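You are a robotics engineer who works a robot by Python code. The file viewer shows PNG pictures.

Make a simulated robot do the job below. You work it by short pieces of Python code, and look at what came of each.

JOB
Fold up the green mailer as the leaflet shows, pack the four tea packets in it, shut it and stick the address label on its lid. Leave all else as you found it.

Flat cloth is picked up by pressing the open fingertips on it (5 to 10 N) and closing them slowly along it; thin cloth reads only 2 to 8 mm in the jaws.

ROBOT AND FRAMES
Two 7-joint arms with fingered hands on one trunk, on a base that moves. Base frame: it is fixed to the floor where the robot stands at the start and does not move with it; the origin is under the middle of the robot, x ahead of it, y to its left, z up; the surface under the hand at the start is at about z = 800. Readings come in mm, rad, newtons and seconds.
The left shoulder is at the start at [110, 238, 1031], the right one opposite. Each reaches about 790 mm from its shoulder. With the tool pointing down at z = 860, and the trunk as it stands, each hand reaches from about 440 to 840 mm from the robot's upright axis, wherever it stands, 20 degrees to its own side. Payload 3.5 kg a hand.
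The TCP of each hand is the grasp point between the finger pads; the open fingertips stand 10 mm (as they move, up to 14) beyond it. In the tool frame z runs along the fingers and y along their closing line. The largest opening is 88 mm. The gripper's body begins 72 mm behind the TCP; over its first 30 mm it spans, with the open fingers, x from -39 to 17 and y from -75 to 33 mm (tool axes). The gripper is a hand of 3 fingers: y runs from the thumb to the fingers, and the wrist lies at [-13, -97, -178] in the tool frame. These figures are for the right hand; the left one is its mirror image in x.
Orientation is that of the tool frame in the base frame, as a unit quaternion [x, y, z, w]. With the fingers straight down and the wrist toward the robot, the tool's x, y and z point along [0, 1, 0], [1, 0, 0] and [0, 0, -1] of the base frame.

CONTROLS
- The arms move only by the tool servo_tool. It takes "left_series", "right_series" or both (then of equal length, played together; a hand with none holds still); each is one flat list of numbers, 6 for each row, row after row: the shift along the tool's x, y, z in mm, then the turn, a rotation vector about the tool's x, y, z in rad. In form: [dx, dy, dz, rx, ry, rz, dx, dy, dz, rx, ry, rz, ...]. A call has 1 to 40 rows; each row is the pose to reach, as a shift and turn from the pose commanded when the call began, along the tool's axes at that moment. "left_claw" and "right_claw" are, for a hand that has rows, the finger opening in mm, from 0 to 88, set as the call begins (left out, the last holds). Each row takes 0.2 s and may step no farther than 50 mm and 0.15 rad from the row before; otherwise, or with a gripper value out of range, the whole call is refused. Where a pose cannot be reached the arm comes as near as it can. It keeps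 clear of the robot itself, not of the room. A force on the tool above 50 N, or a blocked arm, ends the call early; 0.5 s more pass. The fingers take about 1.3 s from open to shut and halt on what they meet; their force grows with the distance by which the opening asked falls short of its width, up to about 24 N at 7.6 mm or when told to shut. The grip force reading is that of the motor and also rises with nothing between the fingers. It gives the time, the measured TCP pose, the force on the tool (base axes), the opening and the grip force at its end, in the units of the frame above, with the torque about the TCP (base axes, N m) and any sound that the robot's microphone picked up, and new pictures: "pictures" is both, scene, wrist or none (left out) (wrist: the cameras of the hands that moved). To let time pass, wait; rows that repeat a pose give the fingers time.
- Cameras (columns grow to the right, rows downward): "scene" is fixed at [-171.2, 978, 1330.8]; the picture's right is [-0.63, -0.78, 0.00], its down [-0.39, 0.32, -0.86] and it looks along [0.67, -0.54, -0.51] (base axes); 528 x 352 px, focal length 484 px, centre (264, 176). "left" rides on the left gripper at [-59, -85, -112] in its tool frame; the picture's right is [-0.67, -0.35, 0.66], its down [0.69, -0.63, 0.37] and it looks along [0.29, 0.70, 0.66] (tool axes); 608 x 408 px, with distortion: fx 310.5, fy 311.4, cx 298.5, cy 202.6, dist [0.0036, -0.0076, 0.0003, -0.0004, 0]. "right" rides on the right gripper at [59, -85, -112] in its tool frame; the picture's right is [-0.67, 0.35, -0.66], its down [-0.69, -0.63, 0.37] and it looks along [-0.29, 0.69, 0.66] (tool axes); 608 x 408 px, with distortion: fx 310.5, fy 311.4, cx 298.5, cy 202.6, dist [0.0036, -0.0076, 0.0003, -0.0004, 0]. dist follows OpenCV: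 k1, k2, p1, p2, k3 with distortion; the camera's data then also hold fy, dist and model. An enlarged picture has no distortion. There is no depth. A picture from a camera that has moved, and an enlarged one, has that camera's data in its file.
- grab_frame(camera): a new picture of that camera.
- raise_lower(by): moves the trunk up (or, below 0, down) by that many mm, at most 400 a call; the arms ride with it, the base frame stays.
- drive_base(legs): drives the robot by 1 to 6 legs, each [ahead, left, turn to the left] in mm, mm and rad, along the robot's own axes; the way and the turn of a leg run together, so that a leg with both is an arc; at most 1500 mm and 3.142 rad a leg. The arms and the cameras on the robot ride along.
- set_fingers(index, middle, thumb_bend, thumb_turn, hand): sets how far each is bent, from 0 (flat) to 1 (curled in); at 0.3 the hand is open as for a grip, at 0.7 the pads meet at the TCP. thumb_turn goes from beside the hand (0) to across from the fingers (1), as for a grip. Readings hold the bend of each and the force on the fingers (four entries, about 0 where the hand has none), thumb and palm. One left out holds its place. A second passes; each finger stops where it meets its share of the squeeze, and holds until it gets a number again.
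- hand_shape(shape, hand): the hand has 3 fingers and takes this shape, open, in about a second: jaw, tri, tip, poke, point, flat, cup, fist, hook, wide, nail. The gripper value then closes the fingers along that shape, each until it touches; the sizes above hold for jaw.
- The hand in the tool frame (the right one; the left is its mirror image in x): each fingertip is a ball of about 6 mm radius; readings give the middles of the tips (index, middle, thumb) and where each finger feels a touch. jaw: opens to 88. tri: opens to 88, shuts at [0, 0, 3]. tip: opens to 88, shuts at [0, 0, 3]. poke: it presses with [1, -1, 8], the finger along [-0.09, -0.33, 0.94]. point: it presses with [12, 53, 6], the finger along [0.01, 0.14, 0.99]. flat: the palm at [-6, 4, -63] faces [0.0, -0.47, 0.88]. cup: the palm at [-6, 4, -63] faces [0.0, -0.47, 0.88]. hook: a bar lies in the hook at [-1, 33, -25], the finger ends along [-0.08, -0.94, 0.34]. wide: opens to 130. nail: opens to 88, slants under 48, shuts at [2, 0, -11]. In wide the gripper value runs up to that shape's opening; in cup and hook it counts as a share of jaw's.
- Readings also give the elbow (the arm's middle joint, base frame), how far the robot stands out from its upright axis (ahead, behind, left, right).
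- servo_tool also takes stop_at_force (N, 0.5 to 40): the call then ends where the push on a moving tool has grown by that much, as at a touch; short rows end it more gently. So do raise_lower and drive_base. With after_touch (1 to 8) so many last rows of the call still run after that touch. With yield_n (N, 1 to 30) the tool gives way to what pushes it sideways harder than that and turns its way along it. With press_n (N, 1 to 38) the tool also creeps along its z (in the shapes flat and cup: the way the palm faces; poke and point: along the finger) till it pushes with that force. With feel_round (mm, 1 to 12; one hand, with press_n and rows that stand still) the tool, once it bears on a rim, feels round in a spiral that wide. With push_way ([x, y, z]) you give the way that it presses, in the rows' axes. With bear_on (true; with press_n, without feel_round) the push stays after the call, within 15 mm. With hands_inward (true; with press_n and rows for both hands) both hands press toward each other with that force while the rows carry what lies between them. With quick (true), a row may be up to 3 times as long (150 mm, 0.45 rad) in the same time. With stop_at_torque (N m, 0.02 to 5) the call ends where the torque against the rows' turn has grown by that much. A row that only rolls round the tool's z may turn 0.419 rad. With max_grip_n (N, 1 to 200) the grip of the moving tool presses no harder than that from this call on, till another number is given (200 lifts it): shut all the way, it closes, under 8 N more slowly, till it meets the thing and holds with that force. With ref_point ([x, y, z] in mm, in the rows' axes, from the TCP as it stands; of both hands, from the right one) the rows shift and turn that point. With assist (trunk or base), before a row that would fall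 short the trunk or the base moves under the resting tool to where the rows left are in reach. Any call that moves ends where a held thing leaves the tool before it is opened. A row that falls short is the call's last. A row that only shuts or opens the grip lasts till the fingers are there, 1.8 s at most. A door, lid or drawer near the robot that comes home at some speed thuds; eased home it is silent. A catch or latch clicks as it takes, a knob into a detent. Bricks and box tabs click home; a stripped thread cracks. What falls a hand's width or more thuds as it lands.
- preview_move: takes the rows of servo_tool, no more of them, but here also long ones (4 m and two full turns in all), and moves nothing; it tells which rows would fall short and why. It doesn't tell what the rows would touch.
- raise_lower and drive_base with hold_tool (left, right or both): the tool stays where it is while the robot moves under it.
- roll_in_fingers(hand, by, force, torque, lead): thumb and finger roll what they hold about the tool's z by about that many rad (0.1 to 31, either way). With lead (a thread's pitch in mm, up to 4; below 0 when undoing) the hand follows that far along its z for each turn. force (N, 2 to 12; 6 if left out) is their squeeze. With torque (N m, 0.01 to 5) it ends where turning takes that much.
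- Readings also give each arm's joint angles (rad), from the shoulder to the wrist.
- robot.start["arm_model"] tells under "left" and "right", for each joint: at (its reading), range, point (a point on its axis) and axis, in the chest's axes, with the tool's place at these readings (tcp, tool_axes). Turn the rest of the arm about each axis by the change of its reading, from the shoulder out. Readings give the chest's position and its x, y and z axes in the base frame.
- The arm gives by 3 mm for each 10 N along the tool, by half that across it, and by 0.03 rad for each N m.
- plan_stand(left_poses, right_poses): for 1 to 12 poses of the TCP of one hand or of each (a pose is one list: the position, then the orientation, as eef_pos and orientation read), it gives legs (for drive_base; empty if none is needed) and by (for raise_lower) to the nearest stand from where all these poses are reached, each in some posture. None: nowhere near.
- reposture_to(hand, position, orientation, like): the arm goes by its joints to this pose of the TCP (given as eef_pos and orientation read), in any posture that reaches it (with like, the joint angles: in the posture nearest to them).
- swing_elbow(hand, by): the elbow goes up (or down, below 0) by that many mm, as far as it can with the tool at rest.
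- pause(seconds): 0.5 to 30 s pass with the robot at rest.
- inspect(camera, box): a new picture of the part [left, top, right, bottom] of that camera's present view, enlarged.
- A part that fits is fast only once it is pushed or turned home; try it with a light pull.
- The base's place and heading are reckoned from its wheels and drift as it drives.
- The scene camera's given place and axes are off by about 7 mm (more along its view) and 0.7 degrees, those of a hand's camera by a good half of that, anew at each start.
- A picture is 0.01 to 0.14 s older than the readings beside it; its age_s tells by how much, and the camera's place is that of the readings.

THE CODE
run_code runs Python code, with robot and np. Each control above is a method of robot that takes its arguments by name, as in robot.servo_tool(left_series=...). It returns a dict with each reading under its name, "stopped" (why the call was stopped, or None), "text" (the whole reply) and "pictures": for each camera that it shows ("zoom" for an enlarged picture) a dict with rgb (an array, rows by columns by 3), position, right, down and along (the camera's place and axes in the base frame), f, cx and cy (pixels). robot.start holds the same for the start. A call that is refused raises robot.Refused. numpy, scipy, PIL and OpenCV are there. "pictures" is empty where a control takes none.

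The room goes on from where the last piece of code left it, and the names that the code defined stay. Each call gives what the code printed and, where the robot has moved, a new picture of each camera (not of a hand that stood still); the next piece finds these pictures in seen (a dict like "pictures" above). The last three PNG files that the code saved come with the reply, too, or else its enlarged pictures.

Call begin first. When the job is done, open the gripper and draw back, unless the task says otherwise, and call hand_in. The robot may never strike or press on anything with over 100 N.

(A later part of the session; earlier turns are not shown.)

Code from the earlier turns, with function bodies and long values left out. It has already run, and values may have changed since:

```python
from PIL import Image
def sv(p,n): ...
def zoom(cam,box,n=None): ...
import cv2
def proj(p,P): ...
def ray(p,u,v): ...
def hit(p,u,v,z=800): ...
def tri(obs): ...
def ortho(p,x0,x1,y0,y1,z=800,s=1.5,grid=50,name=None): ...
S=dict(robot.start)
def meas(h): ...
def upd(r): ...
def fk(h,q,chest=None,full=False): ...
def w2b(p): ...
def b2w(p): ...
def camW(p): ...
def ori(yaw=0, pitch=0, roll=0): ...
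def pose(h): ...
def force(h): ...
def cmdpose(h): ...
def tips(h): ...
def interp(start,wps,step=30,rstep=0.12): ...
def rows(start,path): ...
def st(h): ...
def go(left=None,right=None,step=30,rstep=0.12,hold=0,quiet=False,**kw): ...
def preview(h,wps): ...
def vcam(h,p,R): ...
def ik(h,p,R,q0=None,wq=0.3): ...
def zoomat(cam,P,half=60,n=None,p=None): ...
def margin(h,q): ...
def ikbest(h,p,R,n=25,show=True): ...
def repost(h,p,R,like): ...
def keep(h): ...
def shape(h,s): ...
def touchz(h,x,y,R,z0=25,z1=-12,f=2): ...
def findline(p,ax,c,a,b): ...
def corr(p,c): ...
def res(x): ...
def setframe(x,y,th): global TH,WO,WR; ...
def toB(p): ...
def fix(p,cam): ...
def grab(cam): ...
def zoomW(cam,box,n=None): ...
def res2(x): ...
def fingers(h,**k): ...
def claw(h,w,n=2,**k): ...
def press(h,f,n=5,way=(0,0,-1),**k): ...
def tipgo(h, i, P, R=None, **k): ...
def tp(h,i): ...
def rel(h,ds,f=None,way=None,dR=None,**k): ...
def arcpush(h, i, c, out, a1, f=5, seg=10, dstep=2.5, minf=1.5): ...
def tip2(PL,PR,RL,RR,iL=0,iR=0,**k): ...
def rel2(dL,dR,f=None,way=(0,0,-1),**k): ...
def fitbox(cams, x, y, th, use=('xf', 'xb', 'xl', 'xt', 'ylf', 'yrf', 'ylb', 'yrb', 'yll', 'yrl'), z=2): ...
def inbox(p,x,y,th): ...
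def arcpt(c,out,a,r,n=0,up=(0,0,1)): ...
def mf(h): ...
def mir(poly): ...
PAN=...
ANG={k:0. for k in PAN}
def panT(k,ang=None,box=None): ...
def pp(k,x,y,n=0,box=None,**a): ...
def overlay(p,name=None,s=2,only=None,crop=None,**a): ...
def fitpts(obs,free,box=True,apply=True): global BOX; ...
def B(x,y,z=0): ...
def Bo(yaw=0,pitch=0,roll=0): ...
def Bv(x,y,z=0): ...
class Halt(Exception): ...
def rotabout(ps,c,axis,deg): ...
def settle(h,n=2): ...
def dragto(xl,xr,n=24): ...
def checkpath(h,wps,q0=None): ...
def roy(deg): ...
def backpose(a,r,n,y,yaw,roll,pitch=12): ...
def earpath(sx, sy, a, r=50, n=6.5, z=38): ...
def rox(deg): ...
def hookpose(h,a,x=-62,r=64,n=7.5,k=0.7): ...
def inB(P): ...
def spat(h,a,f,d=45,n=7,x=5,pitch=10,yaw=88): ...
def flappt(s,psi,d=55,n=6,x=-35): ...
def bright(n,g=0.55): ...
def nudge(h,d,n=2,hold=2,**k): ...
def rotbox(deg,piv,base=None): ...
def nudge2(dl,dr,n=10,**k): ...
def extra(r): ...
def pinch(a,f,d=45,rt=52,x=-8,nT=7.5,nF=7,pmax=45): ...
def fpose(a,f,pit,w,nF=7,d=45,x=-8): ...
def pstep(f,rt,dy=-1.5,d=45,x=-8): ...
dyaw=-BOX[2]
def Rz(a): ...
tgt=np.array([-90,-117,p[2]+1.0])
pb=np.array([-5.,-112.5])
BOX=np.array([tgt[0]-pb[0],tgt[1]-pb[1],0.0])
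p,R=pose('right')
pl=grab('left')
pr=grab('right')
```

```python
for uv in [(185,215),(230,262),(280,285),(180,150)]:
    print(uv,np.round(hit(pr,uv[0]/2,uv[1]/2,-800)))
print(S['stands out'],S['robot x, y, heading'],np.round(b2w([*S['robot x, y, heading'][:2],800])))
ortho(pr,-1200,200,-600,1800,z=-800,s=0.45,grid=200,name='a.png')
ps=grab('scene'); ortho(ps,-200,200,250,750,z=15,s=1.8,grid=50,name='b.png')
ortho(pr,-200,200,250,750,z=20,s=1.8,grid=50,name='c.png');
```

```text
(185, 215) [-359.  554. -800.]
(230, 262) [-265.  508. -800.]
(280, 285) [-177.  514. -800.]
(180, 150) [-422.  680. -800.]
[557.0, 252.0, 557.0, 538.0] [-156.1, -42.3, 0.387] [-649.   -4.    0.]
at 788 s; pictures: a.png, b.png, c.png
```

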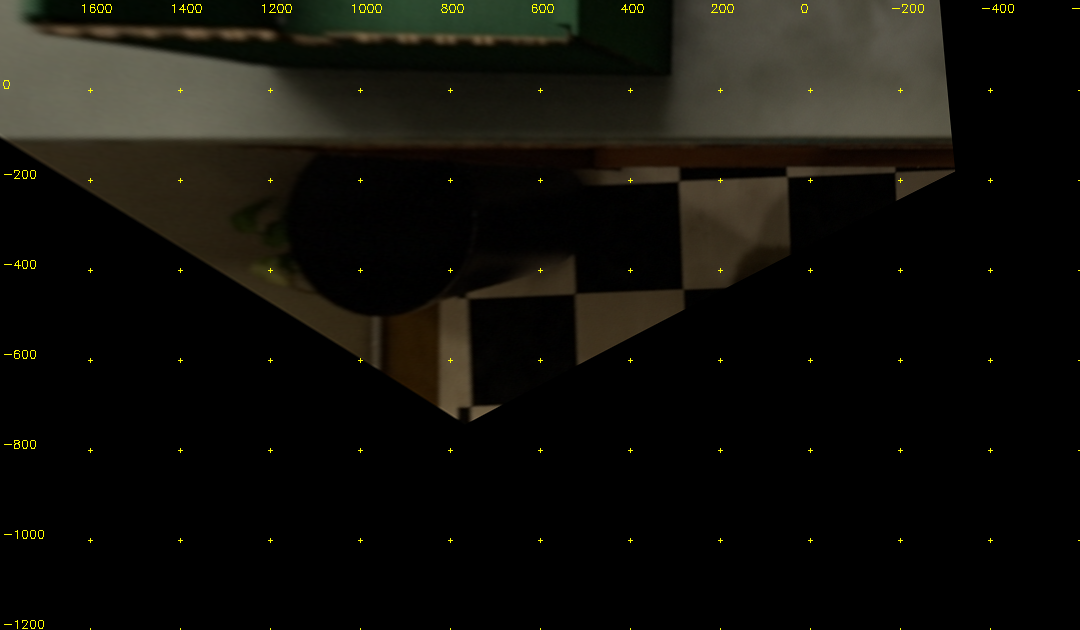

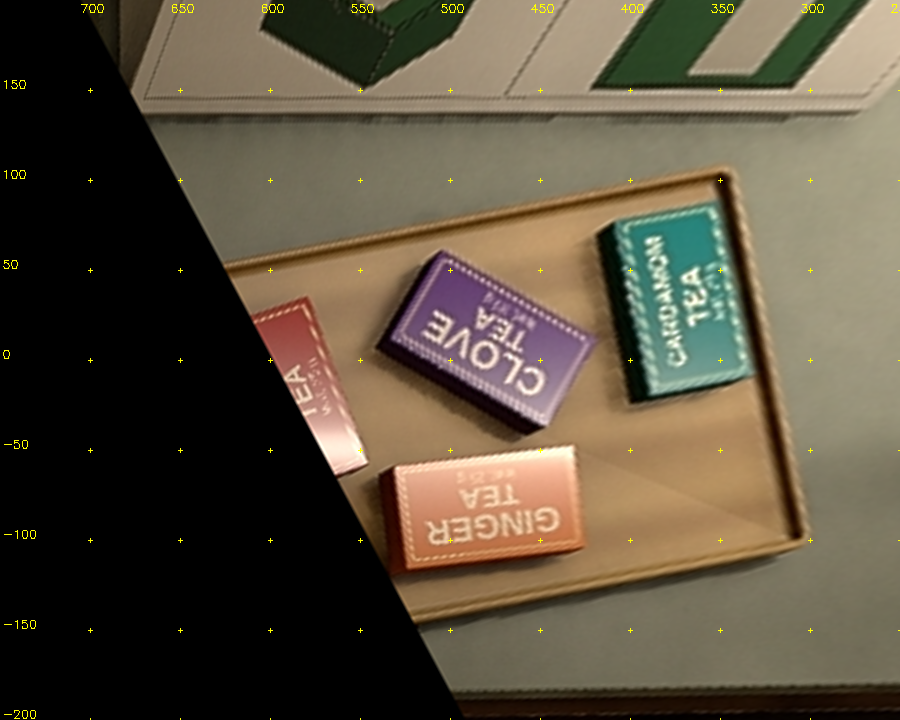

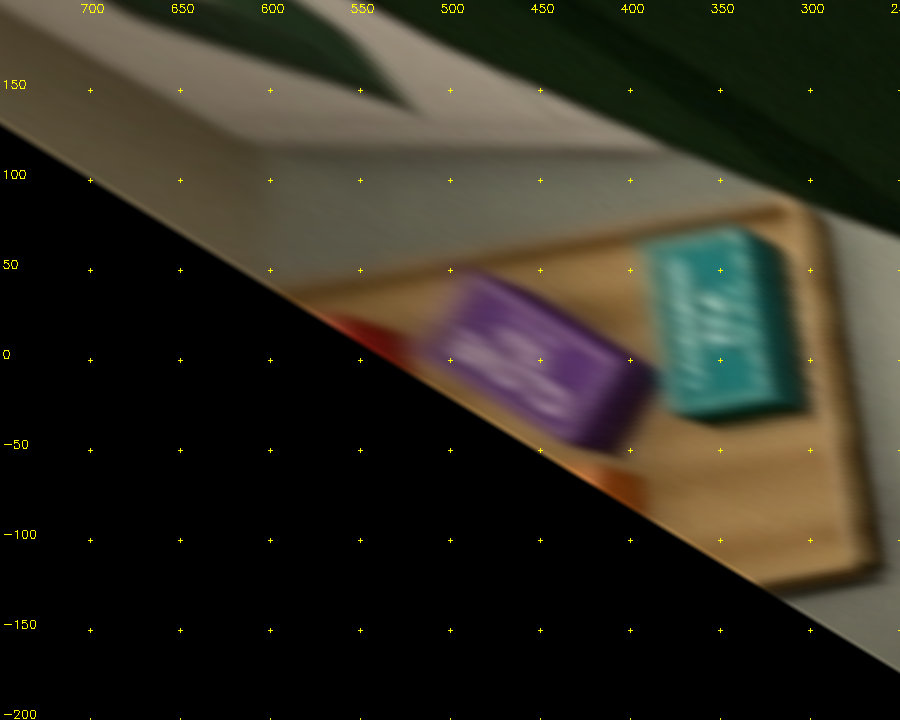

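```python
r=upd(robot.drive_base(legs=[[100,130,0.0145]],hold_tool='both')); extra(r)
print(S['stands out'],S['robot x, y, heading'],np.round(b2w([*S['robot x, y, heading'][:2],800])))
st('left'); st('right')
pl=grab('left'); pr=grab('right')
overlay(pl,'a.png'); overlay(pr,'b.png')
checkpath('left',[(np.array([-150,250,170.]),ori(-30,0,0)),(np.array([-140,320,170.]),ori(10,0,0)),(np.array([-130,350,170.]),ori(20,-10,0))])
```

```text
[455.0, 249.0, 504.0, 596.0] [-114.2, 116.7, 0.4] [-548.  126.    0.]
left p [-151.4  188.8  167.6] z [ 0. -0. -1.] y [ 0.34 -0.94  0.  ] F [ 0.7 -0.2 -0.3] w 59.3 ff [0.0, 0.1, 0.0, 0.1, 0.0, 0.1] jaw q [1.46, 1.15, -0.93, 2.31, 1.88, -1.28, 0.66]
right p [-130.4 -200.4  161.5] z [-0.    0.01 -1.  ] y [0.34 0.94 0.  ] F [0.1 0.3 0.9] w 29.0 ff [0.0, 0.1, 0.0, 0.1, 0.1, 0.0] jaw q [1.13, 1.92, -0.96, 2.04, 2.68, -1.13, -0.66]
[-150.  250.  170.] e 0.0 m 0.02 [ 1.07  0.95 -0.42  2.49  1.88 -2.17  1.66]
[-140.  320.  170.] e 8.2 m 0.02 [ 1.1   1.04 -0.46  2.49  2.32 -2.84  2.73]
[-130.  350.  170.] e 0.0 m 0.09 [ 1.08  1.14 -0.42  2.38  2.42 -2.77  2.75]
at 792 s; pictures: scene, a.png, b.png
```

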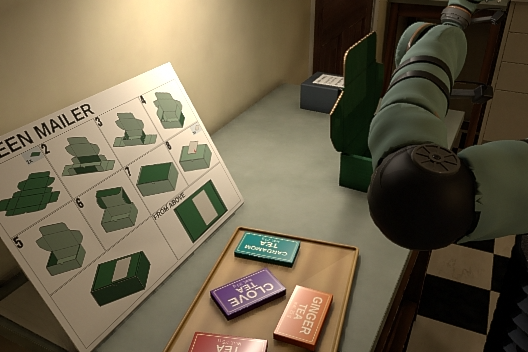

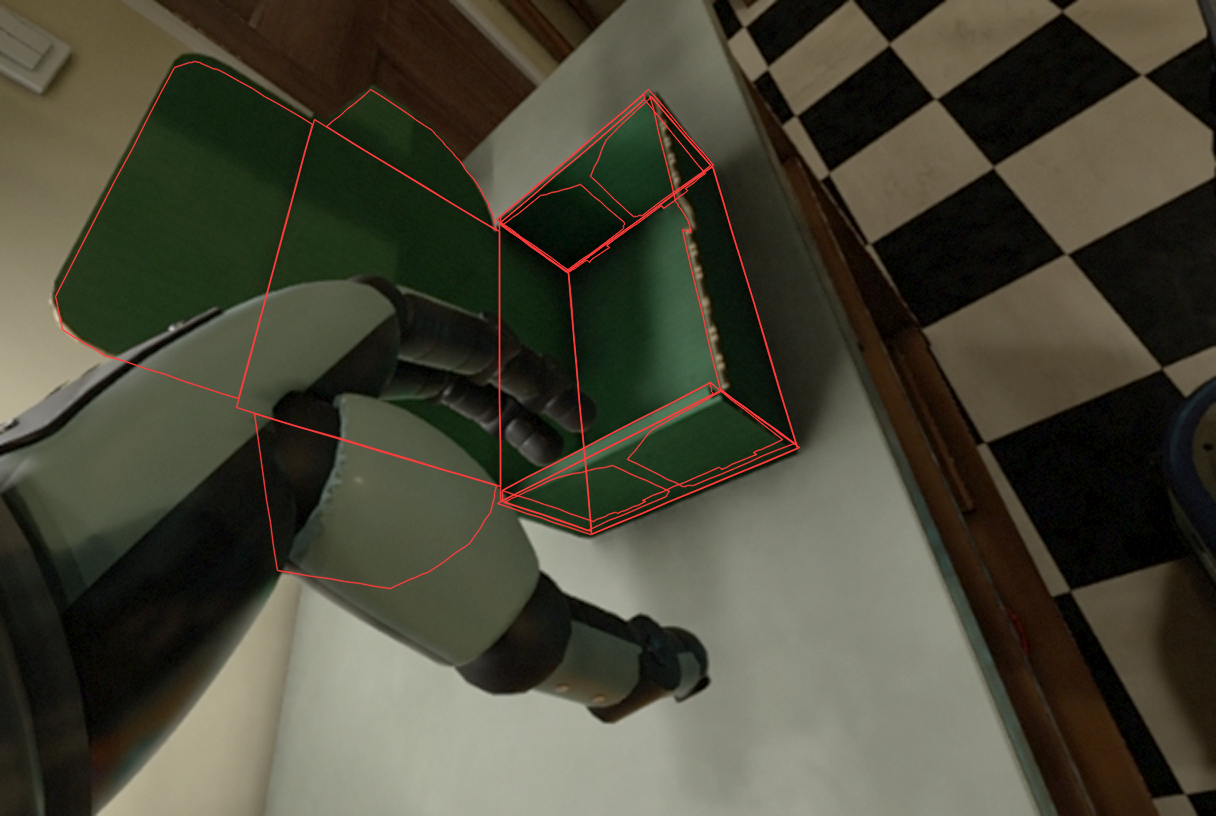

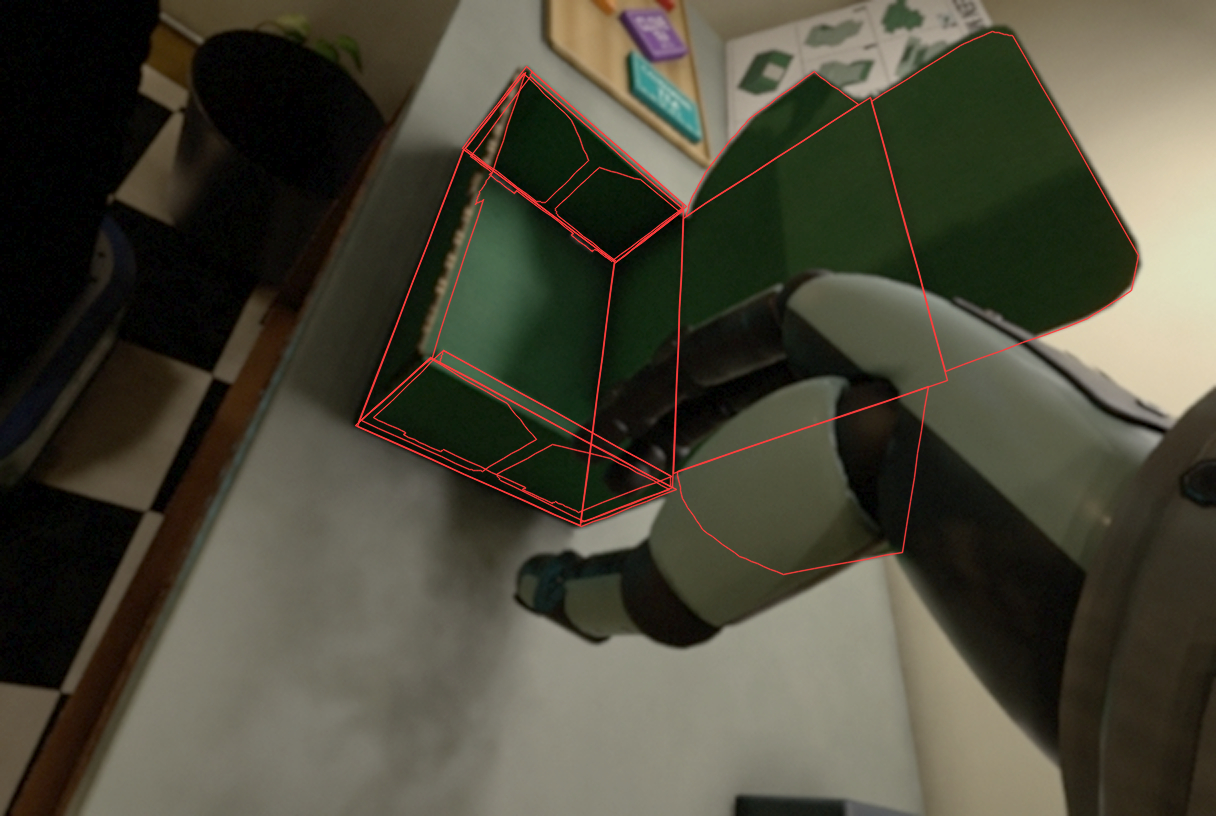

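```python
wp=[(np.array([-80,330,160.]),ori(-70,0,0)),(np.array([20,450,150.]),ori(-70,0,0))]
checkpath('left',wp)
go(left=wp,left_claw=80)
p1=grab('left'); Image.fromarray(cv2.resize(p1['rgb'],None,fx=2,fy=2,interpolation=cv2.INTER_CUBIC)).save('a.png')
ortho(p1,-200,150,250,700,z=20,s=2,grid=50,name='b.png');print(S['stands out'])
```

```text
[-80. 330. 160.] e 0.0 m 0.50 [ 1.15  1.42 -0.72  2.01  2.24 -1.29 -0.03]
[ 20. 450. 150.] e 0.0 m 0.41 [ 1.18  1.29 -0.7   1.37  2.46 -1.61 -0.43]
left p [ 19.3 450.5 150.6] z [ 0.01 -0.   -1.  ] y [ 0.34 -0.94  0.01] F [ 0.1 -0.2 -0.3] w 79.4 ff [0.1, 0.0, 0.1, 0.1, 0.1, 0.0] jaw q [1.2, 1.33, -0.74, 1.4, 2.48, -1.57, -0.45]
[605.0, 249.0, 550.0, 595.0]
at 795 s; pictures: scene, left, a.png, b.png
```

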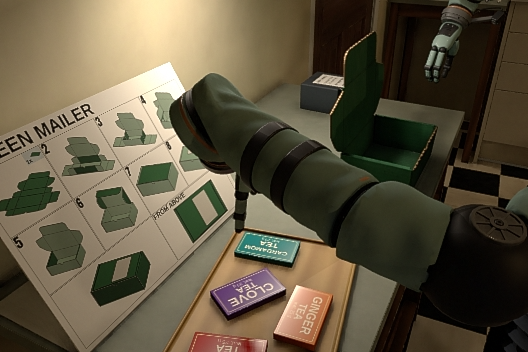

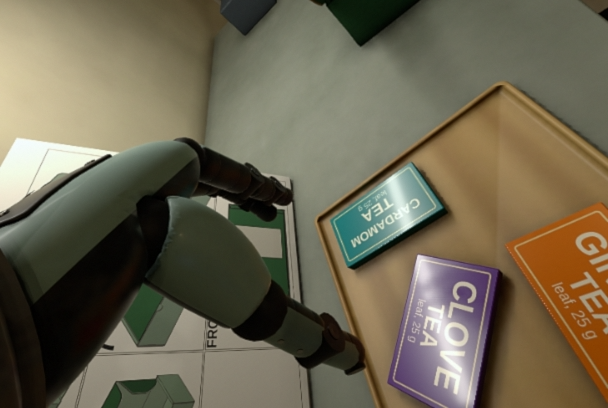

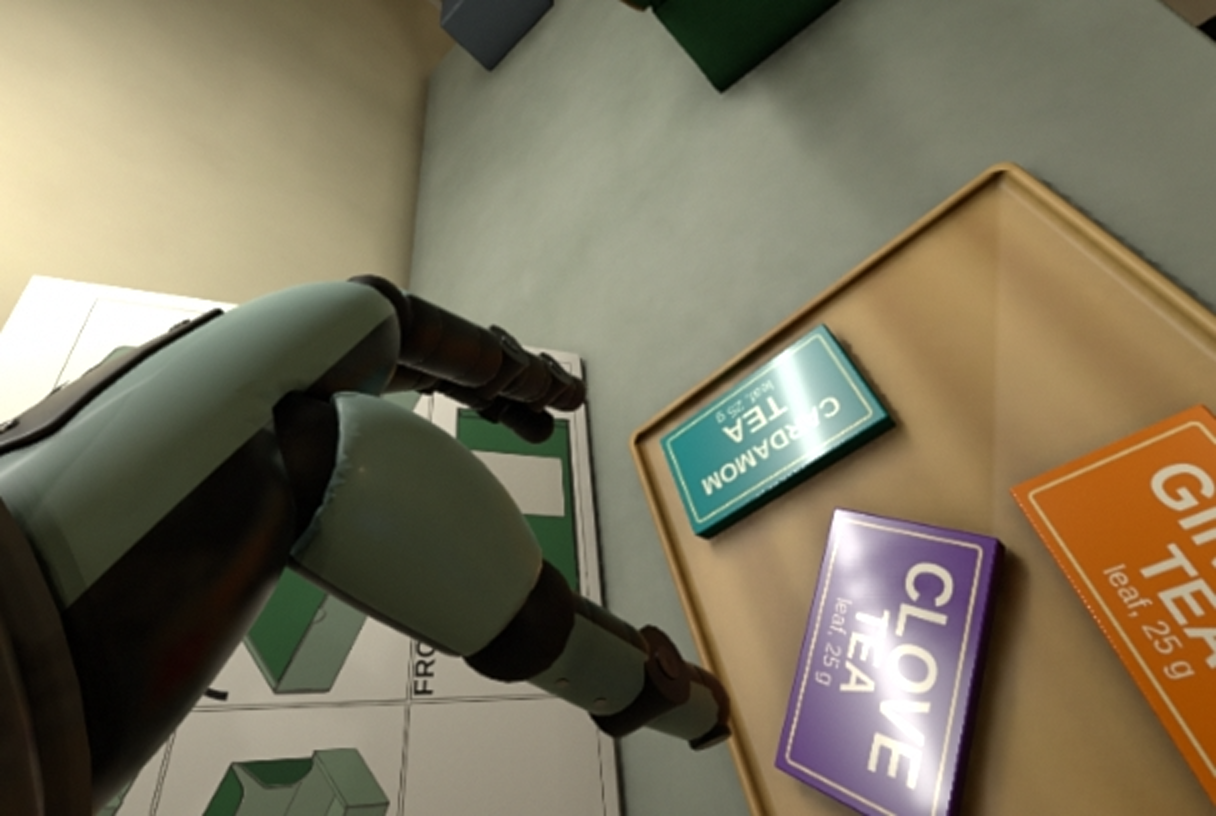

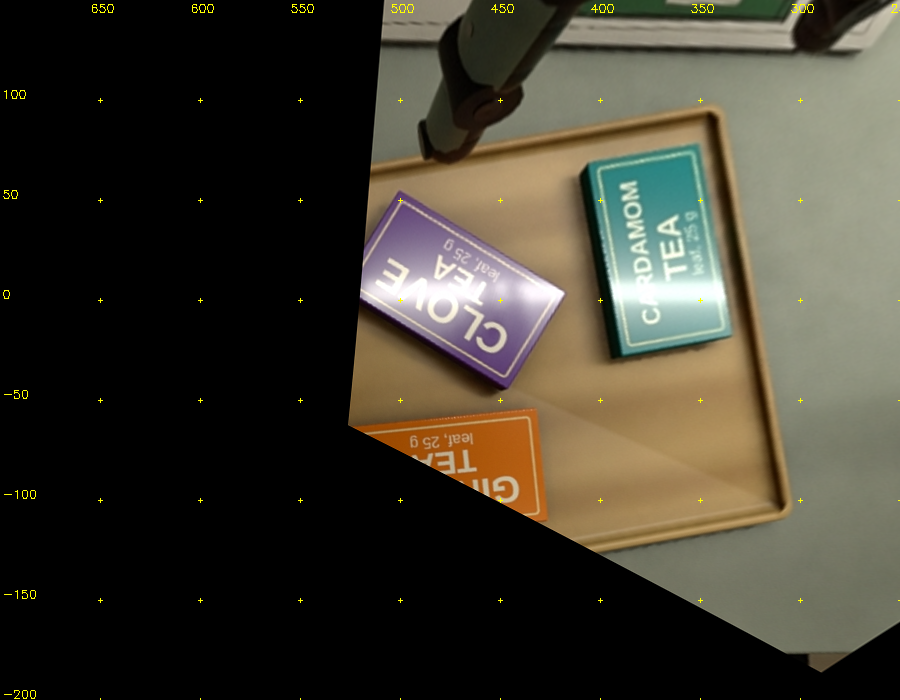

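```python
wp=[(np.array([10,560,150.]),ori(-50,-10,0))]
checkpath('left',wp)
go(left=wp)
p2=grab('left'); Image.fromarray(cv2.resize(p2['rgb'],None,fx=2,fy=2,interpolation=cv2.INTER_CUBIC)).save('a.png');print(S['stands out'],np.round(b2w(S['left_elbow'])))
ortho(p2,-200,150,250,750,z=20,s=2,grid=50,name='b.png')
wp=[(np.array([30,350,120.]),ori(-70,-15,0))]
go(left=wp)
p3=grab('left'); Image.fromarray(cv2.resize(p3['rgb'],None,fx=2,fy=2,interpolation=cv2.INTER_CUBIC)).save('c.png')
```

```text
[ 10. 560. 150.] e 0.0 m 0.48 [ 1.21  1.44 -0.81  1.28  2.38 -1.6  -0.28]
left p [  8.6 560.2 150.7] z [-0.12  0.13 -0.98] y [ 0.63 -0.76 -0.18] F [-1.1  0.3 -0.6] w 79.4 ff [0.1, 0.0, 0.0, 0.0, 0.0, 0.0] jaw q [1.2, 1.46, -0.8, 1.3, 2.38, -1.62, -0.27]
[615.0, 249.0, 571.0, 595.0] [-310.  625.  310.]
left p [ 31.  349.2 120.8] z [-0.09  0.25 -0.97] y [ 0.34 -0.9  -0.26] F [-0.4 -0.1  0.4] w 79.4 ff [0.0, 0.0, 0.0, 0.0, 0.1, 0.0] jaw q [1.42, 1.07, -0.96, 1.44, 2.19, -1.64, -0.06]
at 799 s; pictures: scene, left, a.png, b.png, c.png
```

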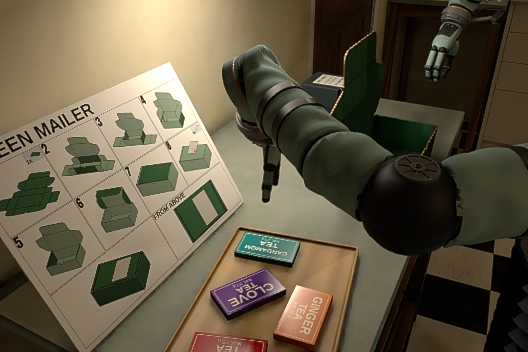

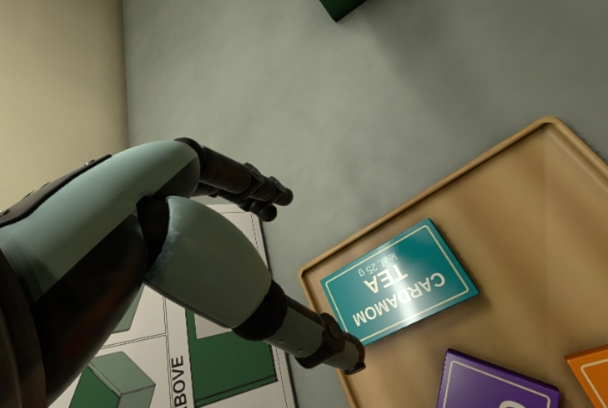

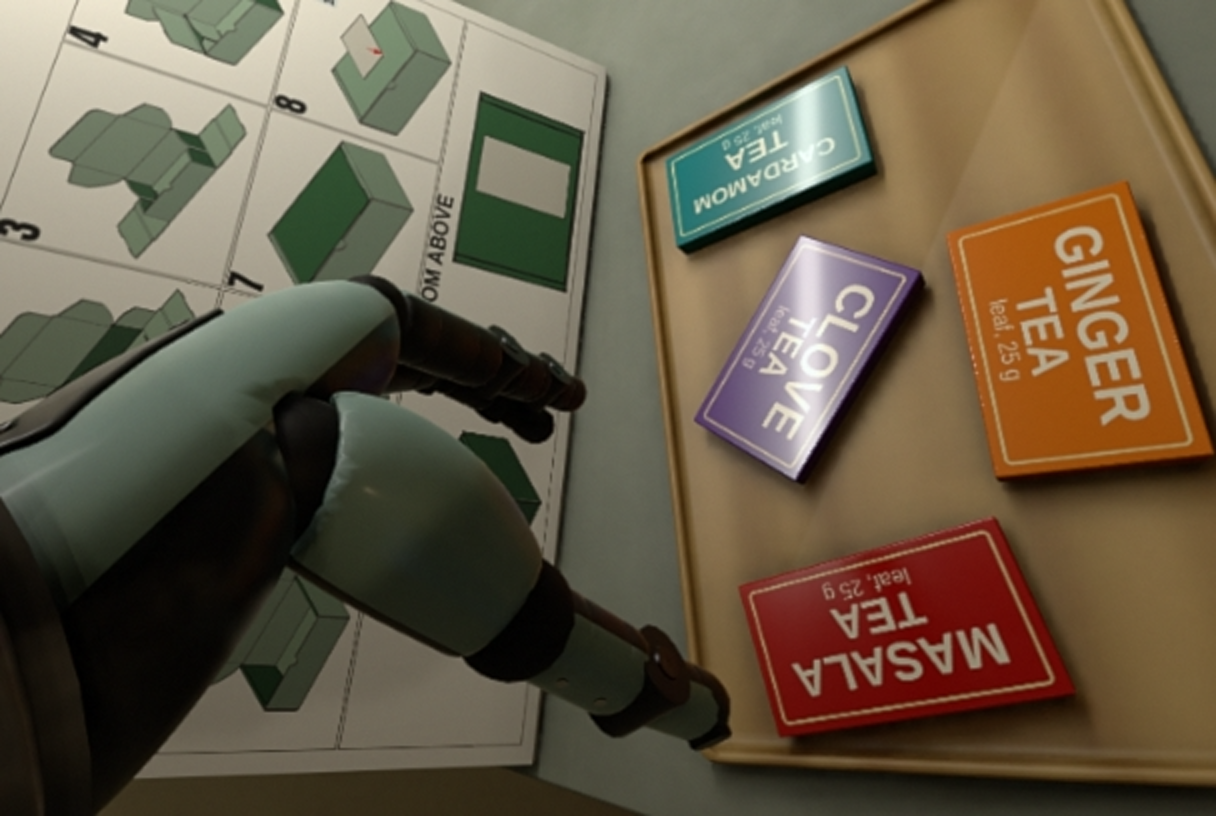

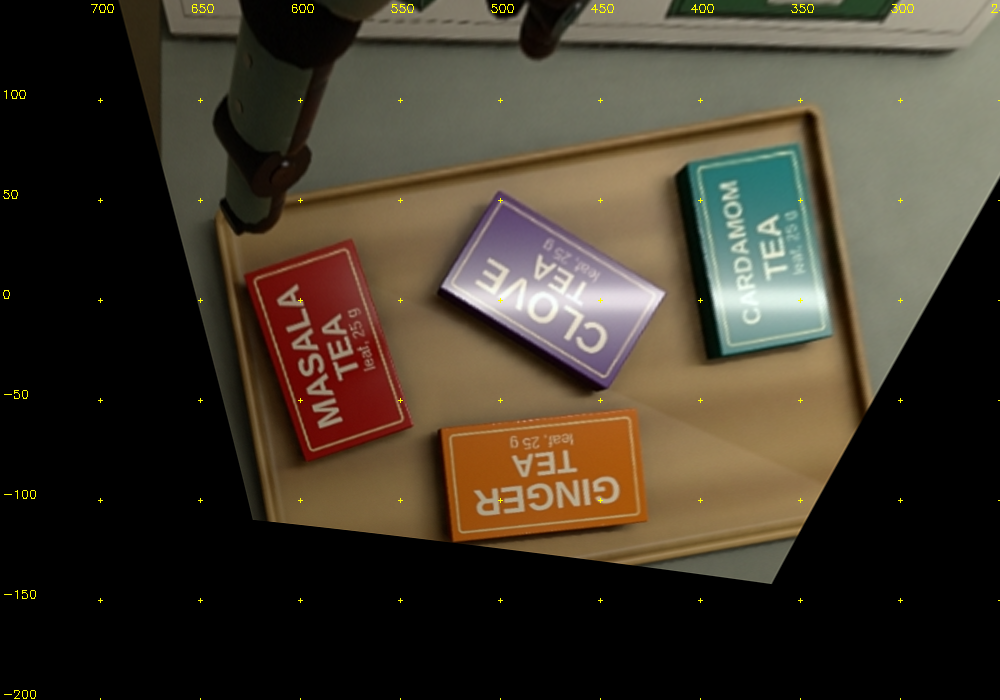

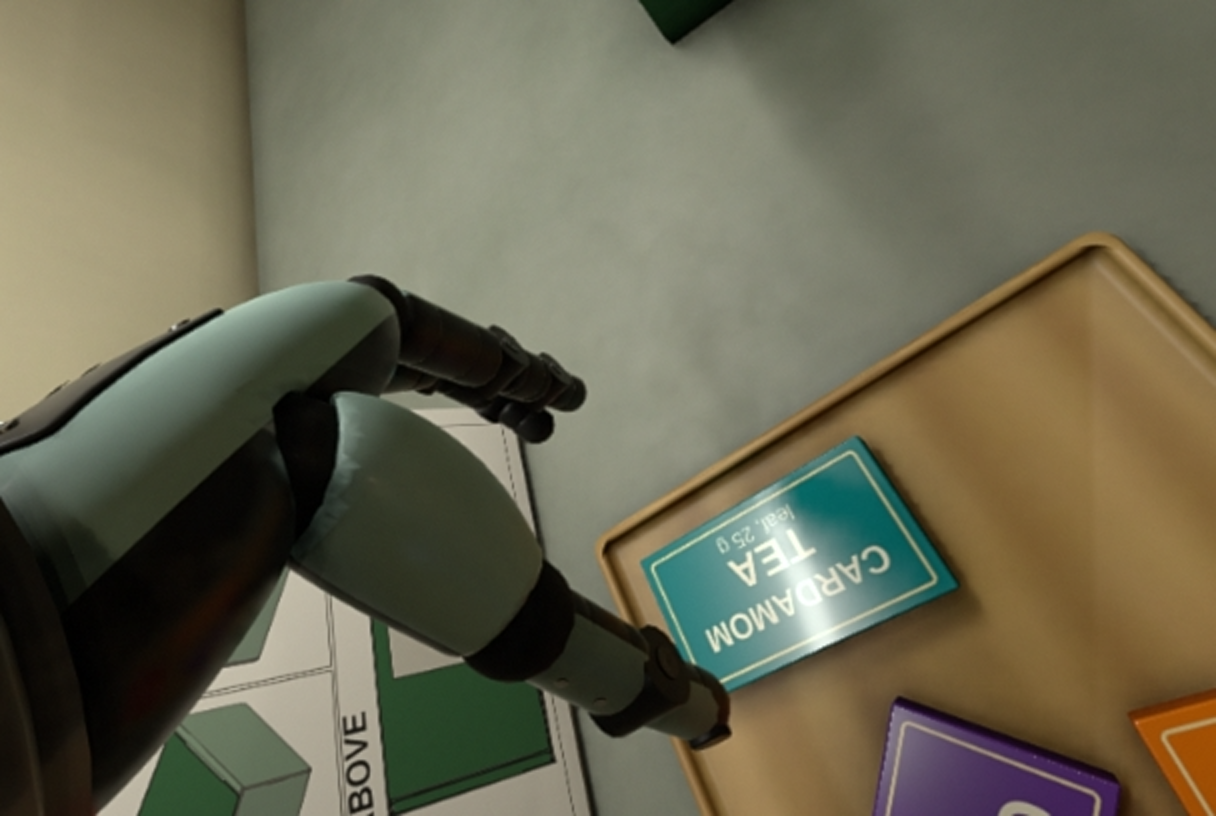

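```python
def T2(*o):
    X,res=tri([(p,u/2-.25,v/2-.25) for p,u,v in o]); print(np.round(X,1),res); return X
c=[T2((p1,824,323),(p2,847,66),(p3,859,435)),T2((p1,659,437),(p2,666,160),(p3,641,561)),T2((p1,888,417),(p2,873,163),(p3,957,586)),T2((p1,697,533),(p2,677,246))]
print('rim');T2((p1,633,437),(p2,641,157),(p3,600,543));T2((p1,1005,167),(p3,1102,238))
print('clove');T2((p1,836,508),(p2,801,235),(p3,897,697));T2((p1,998,540),(p2,918,269),(p3,1115,776));T2((p1,777,763),(p2,696,418))
print('ginger');T2((p1,1011,489),(p2,948,232),(p3,1129,713));T2((p1,1204,404),(p2,1127,181))
PK={}
zt=19.5
for n,pts in dict(card=[(847,66),(666,160),(677,246),(873,163)],clove=[(918,269),(801,235),(696,418),(797,478)],ginger=[(1127,181),(948,232),(996,475),(1213,454)],masala=[(995,517),(739,587),(781,736),(1074,694)]).items():
    P=np.array([hit(p2,u/2-.25,v/2-.25,zt) for u,v in pts]); e=[np.linalg.norm(P[i]-P[i-1]) for i in range(4)]
    d=[P[i]-P[i-1] for i in range(4)]; i=int(np.argmax(e)); ax=d[i]-d[(i+2)%4]
    PK[n]=(P.mean(0),np.degrees(np.arctan2(ax[1],ax[0]))%180); print(n,np.round(P.mean(0),1),np.round(e,1),round(PK[n][1],1))
ortho(p3,-150,150,280,500,z=19.5,s=3,grid=20,name='a.png');
```

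```text
[-18.2 332.7  17.6] [[0.2, -0.3], [0.4, -0.1], [-0.8, 0.5]]
[ 78.7 349.4  18.6] [[0.5, 0.7], [0.2, -0.7], [-0.6, 0.0]]
[-27.4 388.1  16.3] [[0.4, -0.2], [0.1, -0.0], [-0.6, 0.3]]
[ 70.1 404.2  16.2] [[-0.4, 0.1], [0.4, 0.0]]
rim
[100.5 335.4  10.9] [[0.1, 0.0], [0.4, -0.1], [-0.5, 0.2]]
[-108.1  300.2   10.8] [[0.6, -0.7], [-1.0, 0.8]]
clove
[  3.6 415.9  16.9] [[0.6, -0.8], [1.1, 0.0], [-2.3, 1.2]]
[-44.  444.8  16.9] [[-0.8, -2.0], [1.4, 0.9], [-1.6, 1.5]]
[ 53.8 499.9  19.4] [[0.1, -0.1], [-0.1, 0.0]]
ginger
[-54.6 430.3  16.1] [[-0.2, -1.2], [0.2, 0.7], [-0.4, 0.6]]
[-110.5  426.7   19.7] [[-0.0, -0.1], [-0.0, 0.1]]
card [ 25.2 370.5  19.5] [56.9 98.1 56.1 97.9] 9.5
clove [  5.  472.8  19.5] [97.4 54.8 96.6 56. ] 59.2
ginger [-87.6 477.8  19.5] [97.8 56.  98.  56.6] 95.7
masala [-25.1 586.   19.5] [56.6 98.5 56.4 97.4] 18.3
at 799 s; pictures: a.png
```

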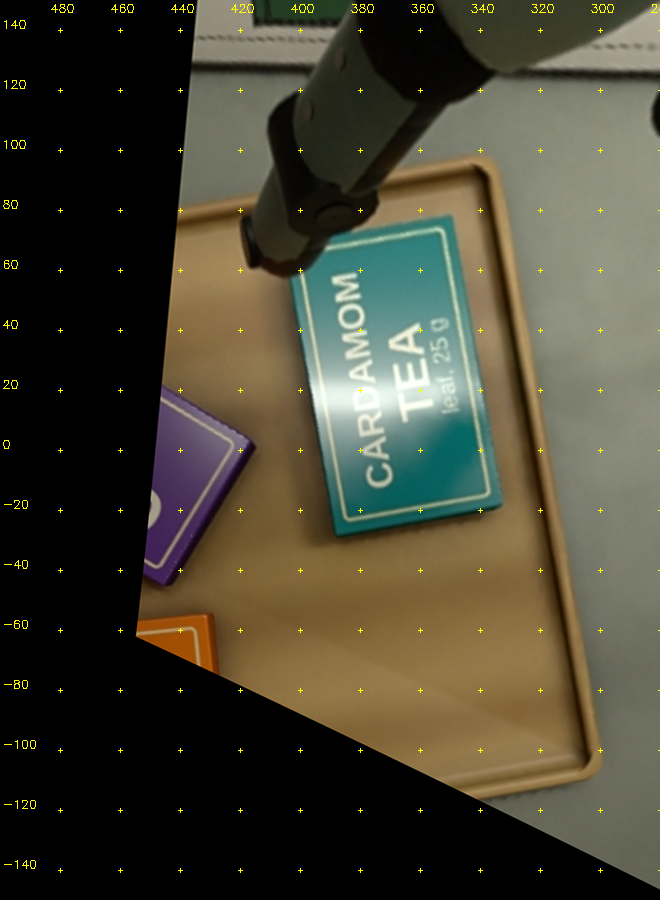

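```python
zt=17.5
for n,pts in dict(card=[(847,66),(666,160),(677,246),(873,163)],clove=[(918,269),(801,235),(696,418),(797,478)],ginger=[(1127,181),(948,232),(996,475),(1213,454)],masala=[(995,517),(739,587),(781,736),(1074,694)]).items():
    P=np.array([hit(p2,u/2-.25,v/2-.25,zt) for u,v in pts]); PK[n]=(P.mean(0),PK[n][1]); print(n,np.round(PK[n][0],1))
ROLL=6
def pre(n,w=70,off=0):
    c,a=PK[n]; R=ori(a-90,0,ROLL); y=R[:,1]
    p=np.array([c[0],c[1],0])+y*off
    wp=[(p+[0,0,110],R),(p+[0,0,35],R)]
    go(left=wp,left_claw=w,step=30,hold=1)
    return p,R
pg,Rg=pre('clove')
p=grab('left'); im=cv2.resize(p['rgb'],None,fx=2,fy=2,interpolation=cv2.INTER_CUBIC)
for t in tips('left'):
    uv=proj(p,[t[0],t[1],17.5]); cv2.circle(im,(int(uv[0]*2),int(uv[1]*2)),8,(255,0,0),2)
Image.fromarray(im).save('a.png'); print(np.round(tips('left'),1))
```

```text
card [ 26.  369.   17.5]
clove [  5.7 472.1  17.5]
ginger [-87.6 477.1  17.5]
masala [-24.7 586.2  17.5]
left p [  5.6 472.5  33.6] z [ 0.05  0.09 -0.99] y [ 0.86 -0.51 -0.  ] F [ 0.3 -0.5  0.3] w 70.9 ff [0.1, 0.0, 0.0, 0.0, 0.0, 0.0] jaw q [0.91, 1.45, -0.85, 1.79, 1.58, -0.86, 0.28]
[[ 38.5 448.2  28.1]
 [ 45.4 460.   31.3]
 [-30.  494.2  31.7]]
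at 801 s; pictures: scene, left, a.png
```

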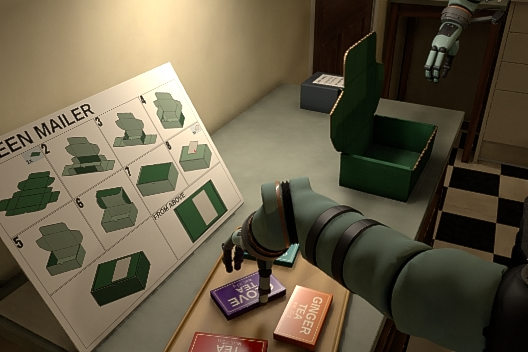

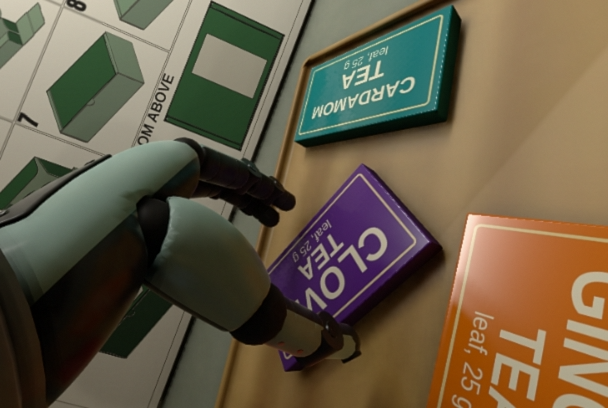

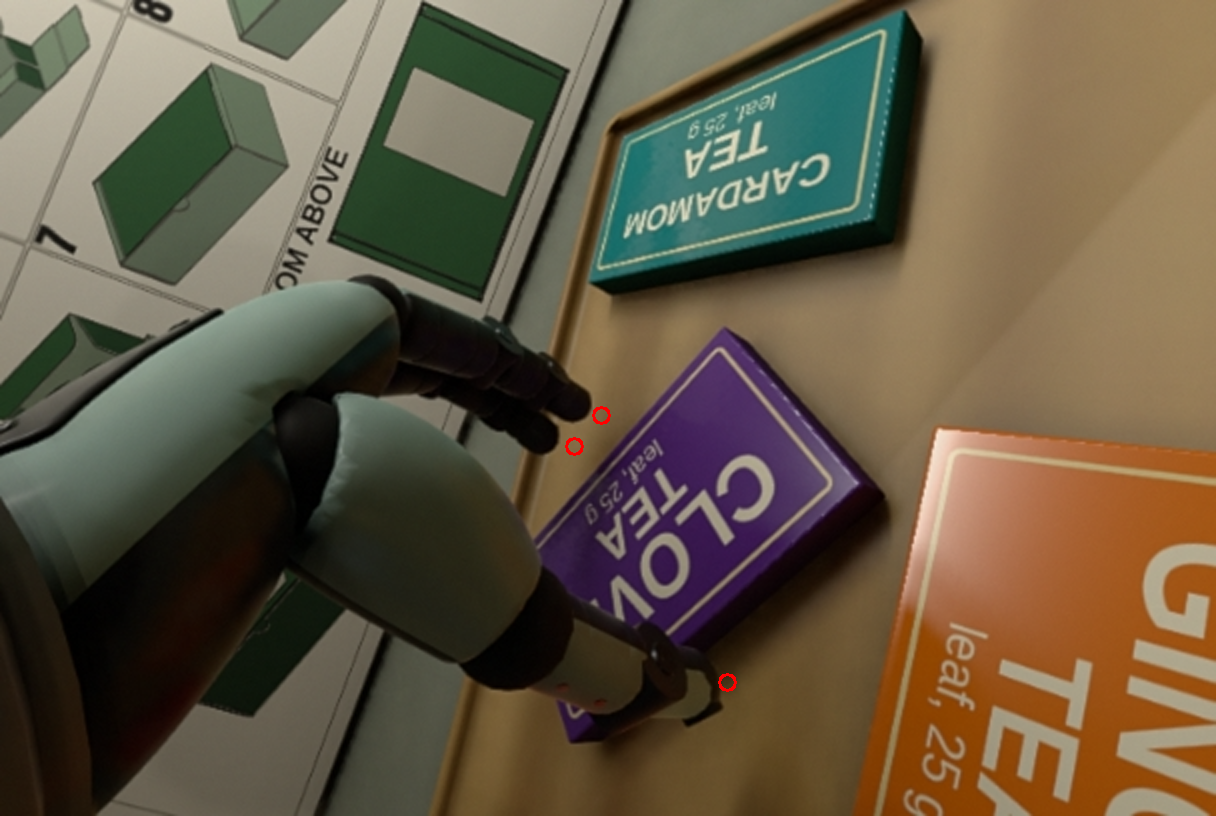

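```python
go(left=(pg+[0,0,10],Rg),step=5,stop_at_force=2.5)
p,R=pose('left'); print(np.round(tips('left'),1))
go(left=(np.r_[pg[:2],p[2]+2],Rg),step=5,hold=1)
claw('left',45,4,max_grip_n=9)
p,R=pose('left'); zg=p[2]; print(S['left_touch'])
go(left=(p+[0,0,30],R),step=8,hold=1)
p=grab('left'); Image.fromarray(cv2.resize(p['rgb'],None,fx=2,fy=2,interpolation=cv2.INTER_CUBIC)).save('a.png')
```

```text
STOPPED: stopped in row 5 (left hand): the force on the tool changed by as much as was asked; the commanded pose now lies on the row's line, as far along as the tool got
left p [  6.2 472.3  14.9] z [ 0.05  0.09 -0.99] y [ 0.86 -0.51 -0.  ] F [-0.3  0.   0.4] w 70.4 ff [0.1, 0.0, 0.0, 0.0, 0.1, 0.0] jaw q [0.88, 1.42, -0.86, 1.77, 1.53, -0.83, 0.27]
[[ 39.  447.9   9.5]
 [ 45.9 459.6  12.6]
 [-29.4 494.1  12.9]]
left p [  6.  471.8  16.3] z [ 0.05  0.09 -0.99] y [ 0.86 -0.51  0.  ] F [0.3 0.4 1. ] w 70.4 ff [0.0, 0.1, 0.0, 0.0, 0.0, 0.0] jaw q [0.88, 1.43, -0.86, 1.77, 1.54, -0.83, 0.27]
left w 53.9 [[-4.7, 33.3, 4.0], [9.0, 33.9, 2.4], [-0.6, -32.3, 2.6]] [4.4, 3.5, 0.0, 0.0, 7.9, 0.0]
[[-5.0, 30.7, 4.4], [9.4, 30.8, 3.4], [0.4, -27.8, 2.4]]
left p [  6.1 470.8  46.1] z [ 0.05  0.09 -0.99] y [ 0.86 -0.51  0.  ] F [-0.1  0.   0.2] w 53.9 ff [4.4, 3.5, 0.0, 0.0, 7.9, 0.1] jaw q [0.92, 1.47, -0.84, 1.8, 1.61, -0.88, 0.29]
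at 806 s; pictures: scene, left, a.png
```

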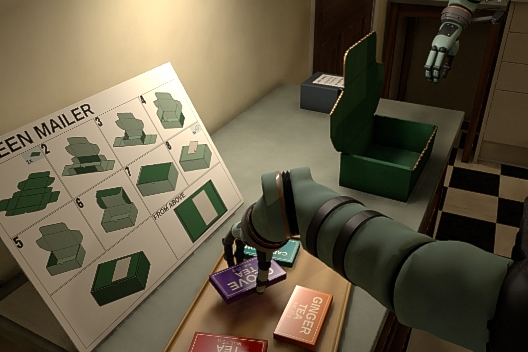

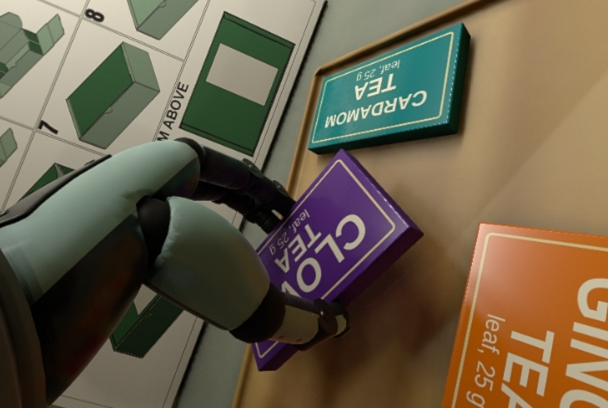

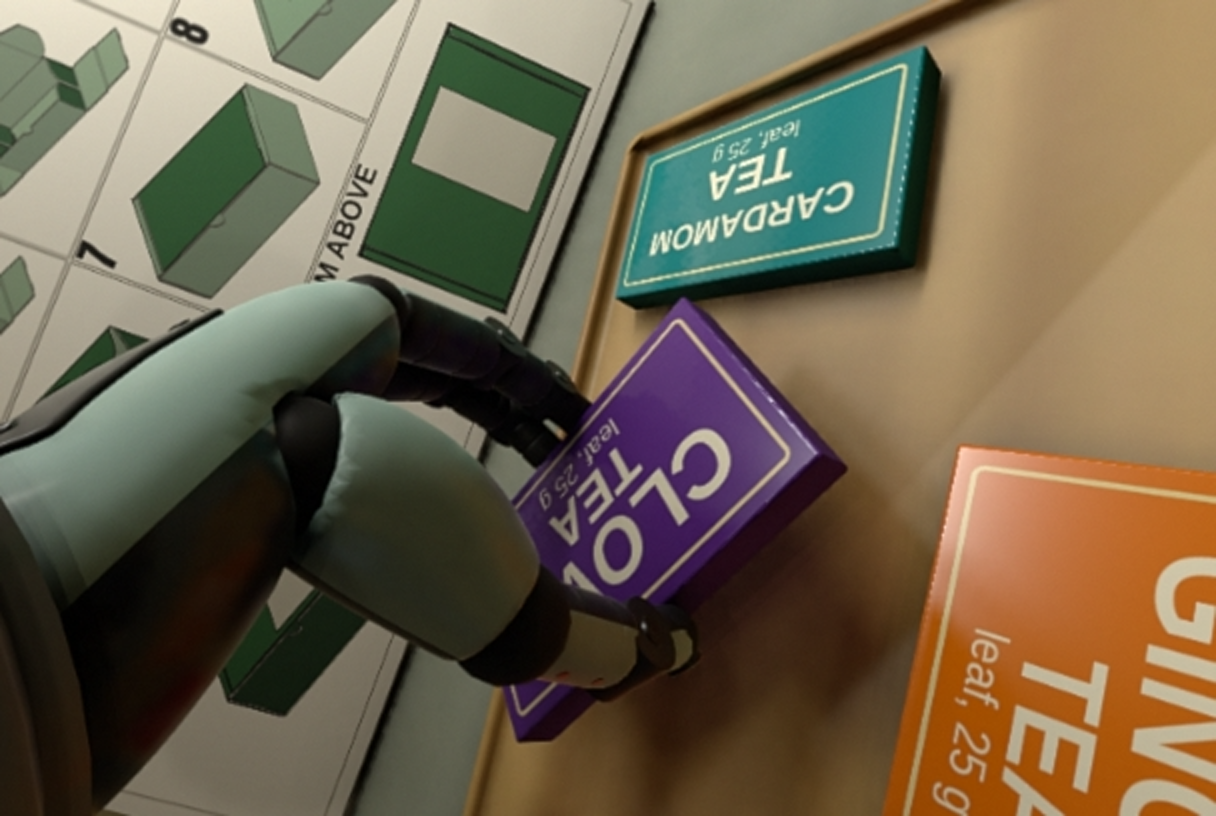

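```python
def carry(Y,X=2):
    p,R=pose('left'); Rb=Bo(-90,0,ROLL)
    wp=[(np.r_[p[:2],110],R),(np.array([-70,280,125.]),ori(-75,0,ROLL)),(B(-8,110,120),Rb),(B(X-2,Y,115),Rb),(B(X,Y,60),Rb)]
    go(left=wp,step=25,rstep=0.1,hold=1)
    return B(X,Y,0),Rb
pb_,Rb=carry(-42)
pr=grab('right'); overlay(pr,'b.png',only=['base','front','back'])
```

```text
left p [-78.6 -47.1  57.8] z [ 0.1   0.   -0.99] y [-0.01 -1.   -0.  ] F [ 0.3  0.2 -0.8] w 54.4 ff [4.8, 3.1, 0.0, 0.0, 7.9, 0.1] jaw q [1.52, 0.27, -1.13, 1.42, 1.63, -1.19, 0.11]
at 813 s; pictures: scene, left, b.png
```

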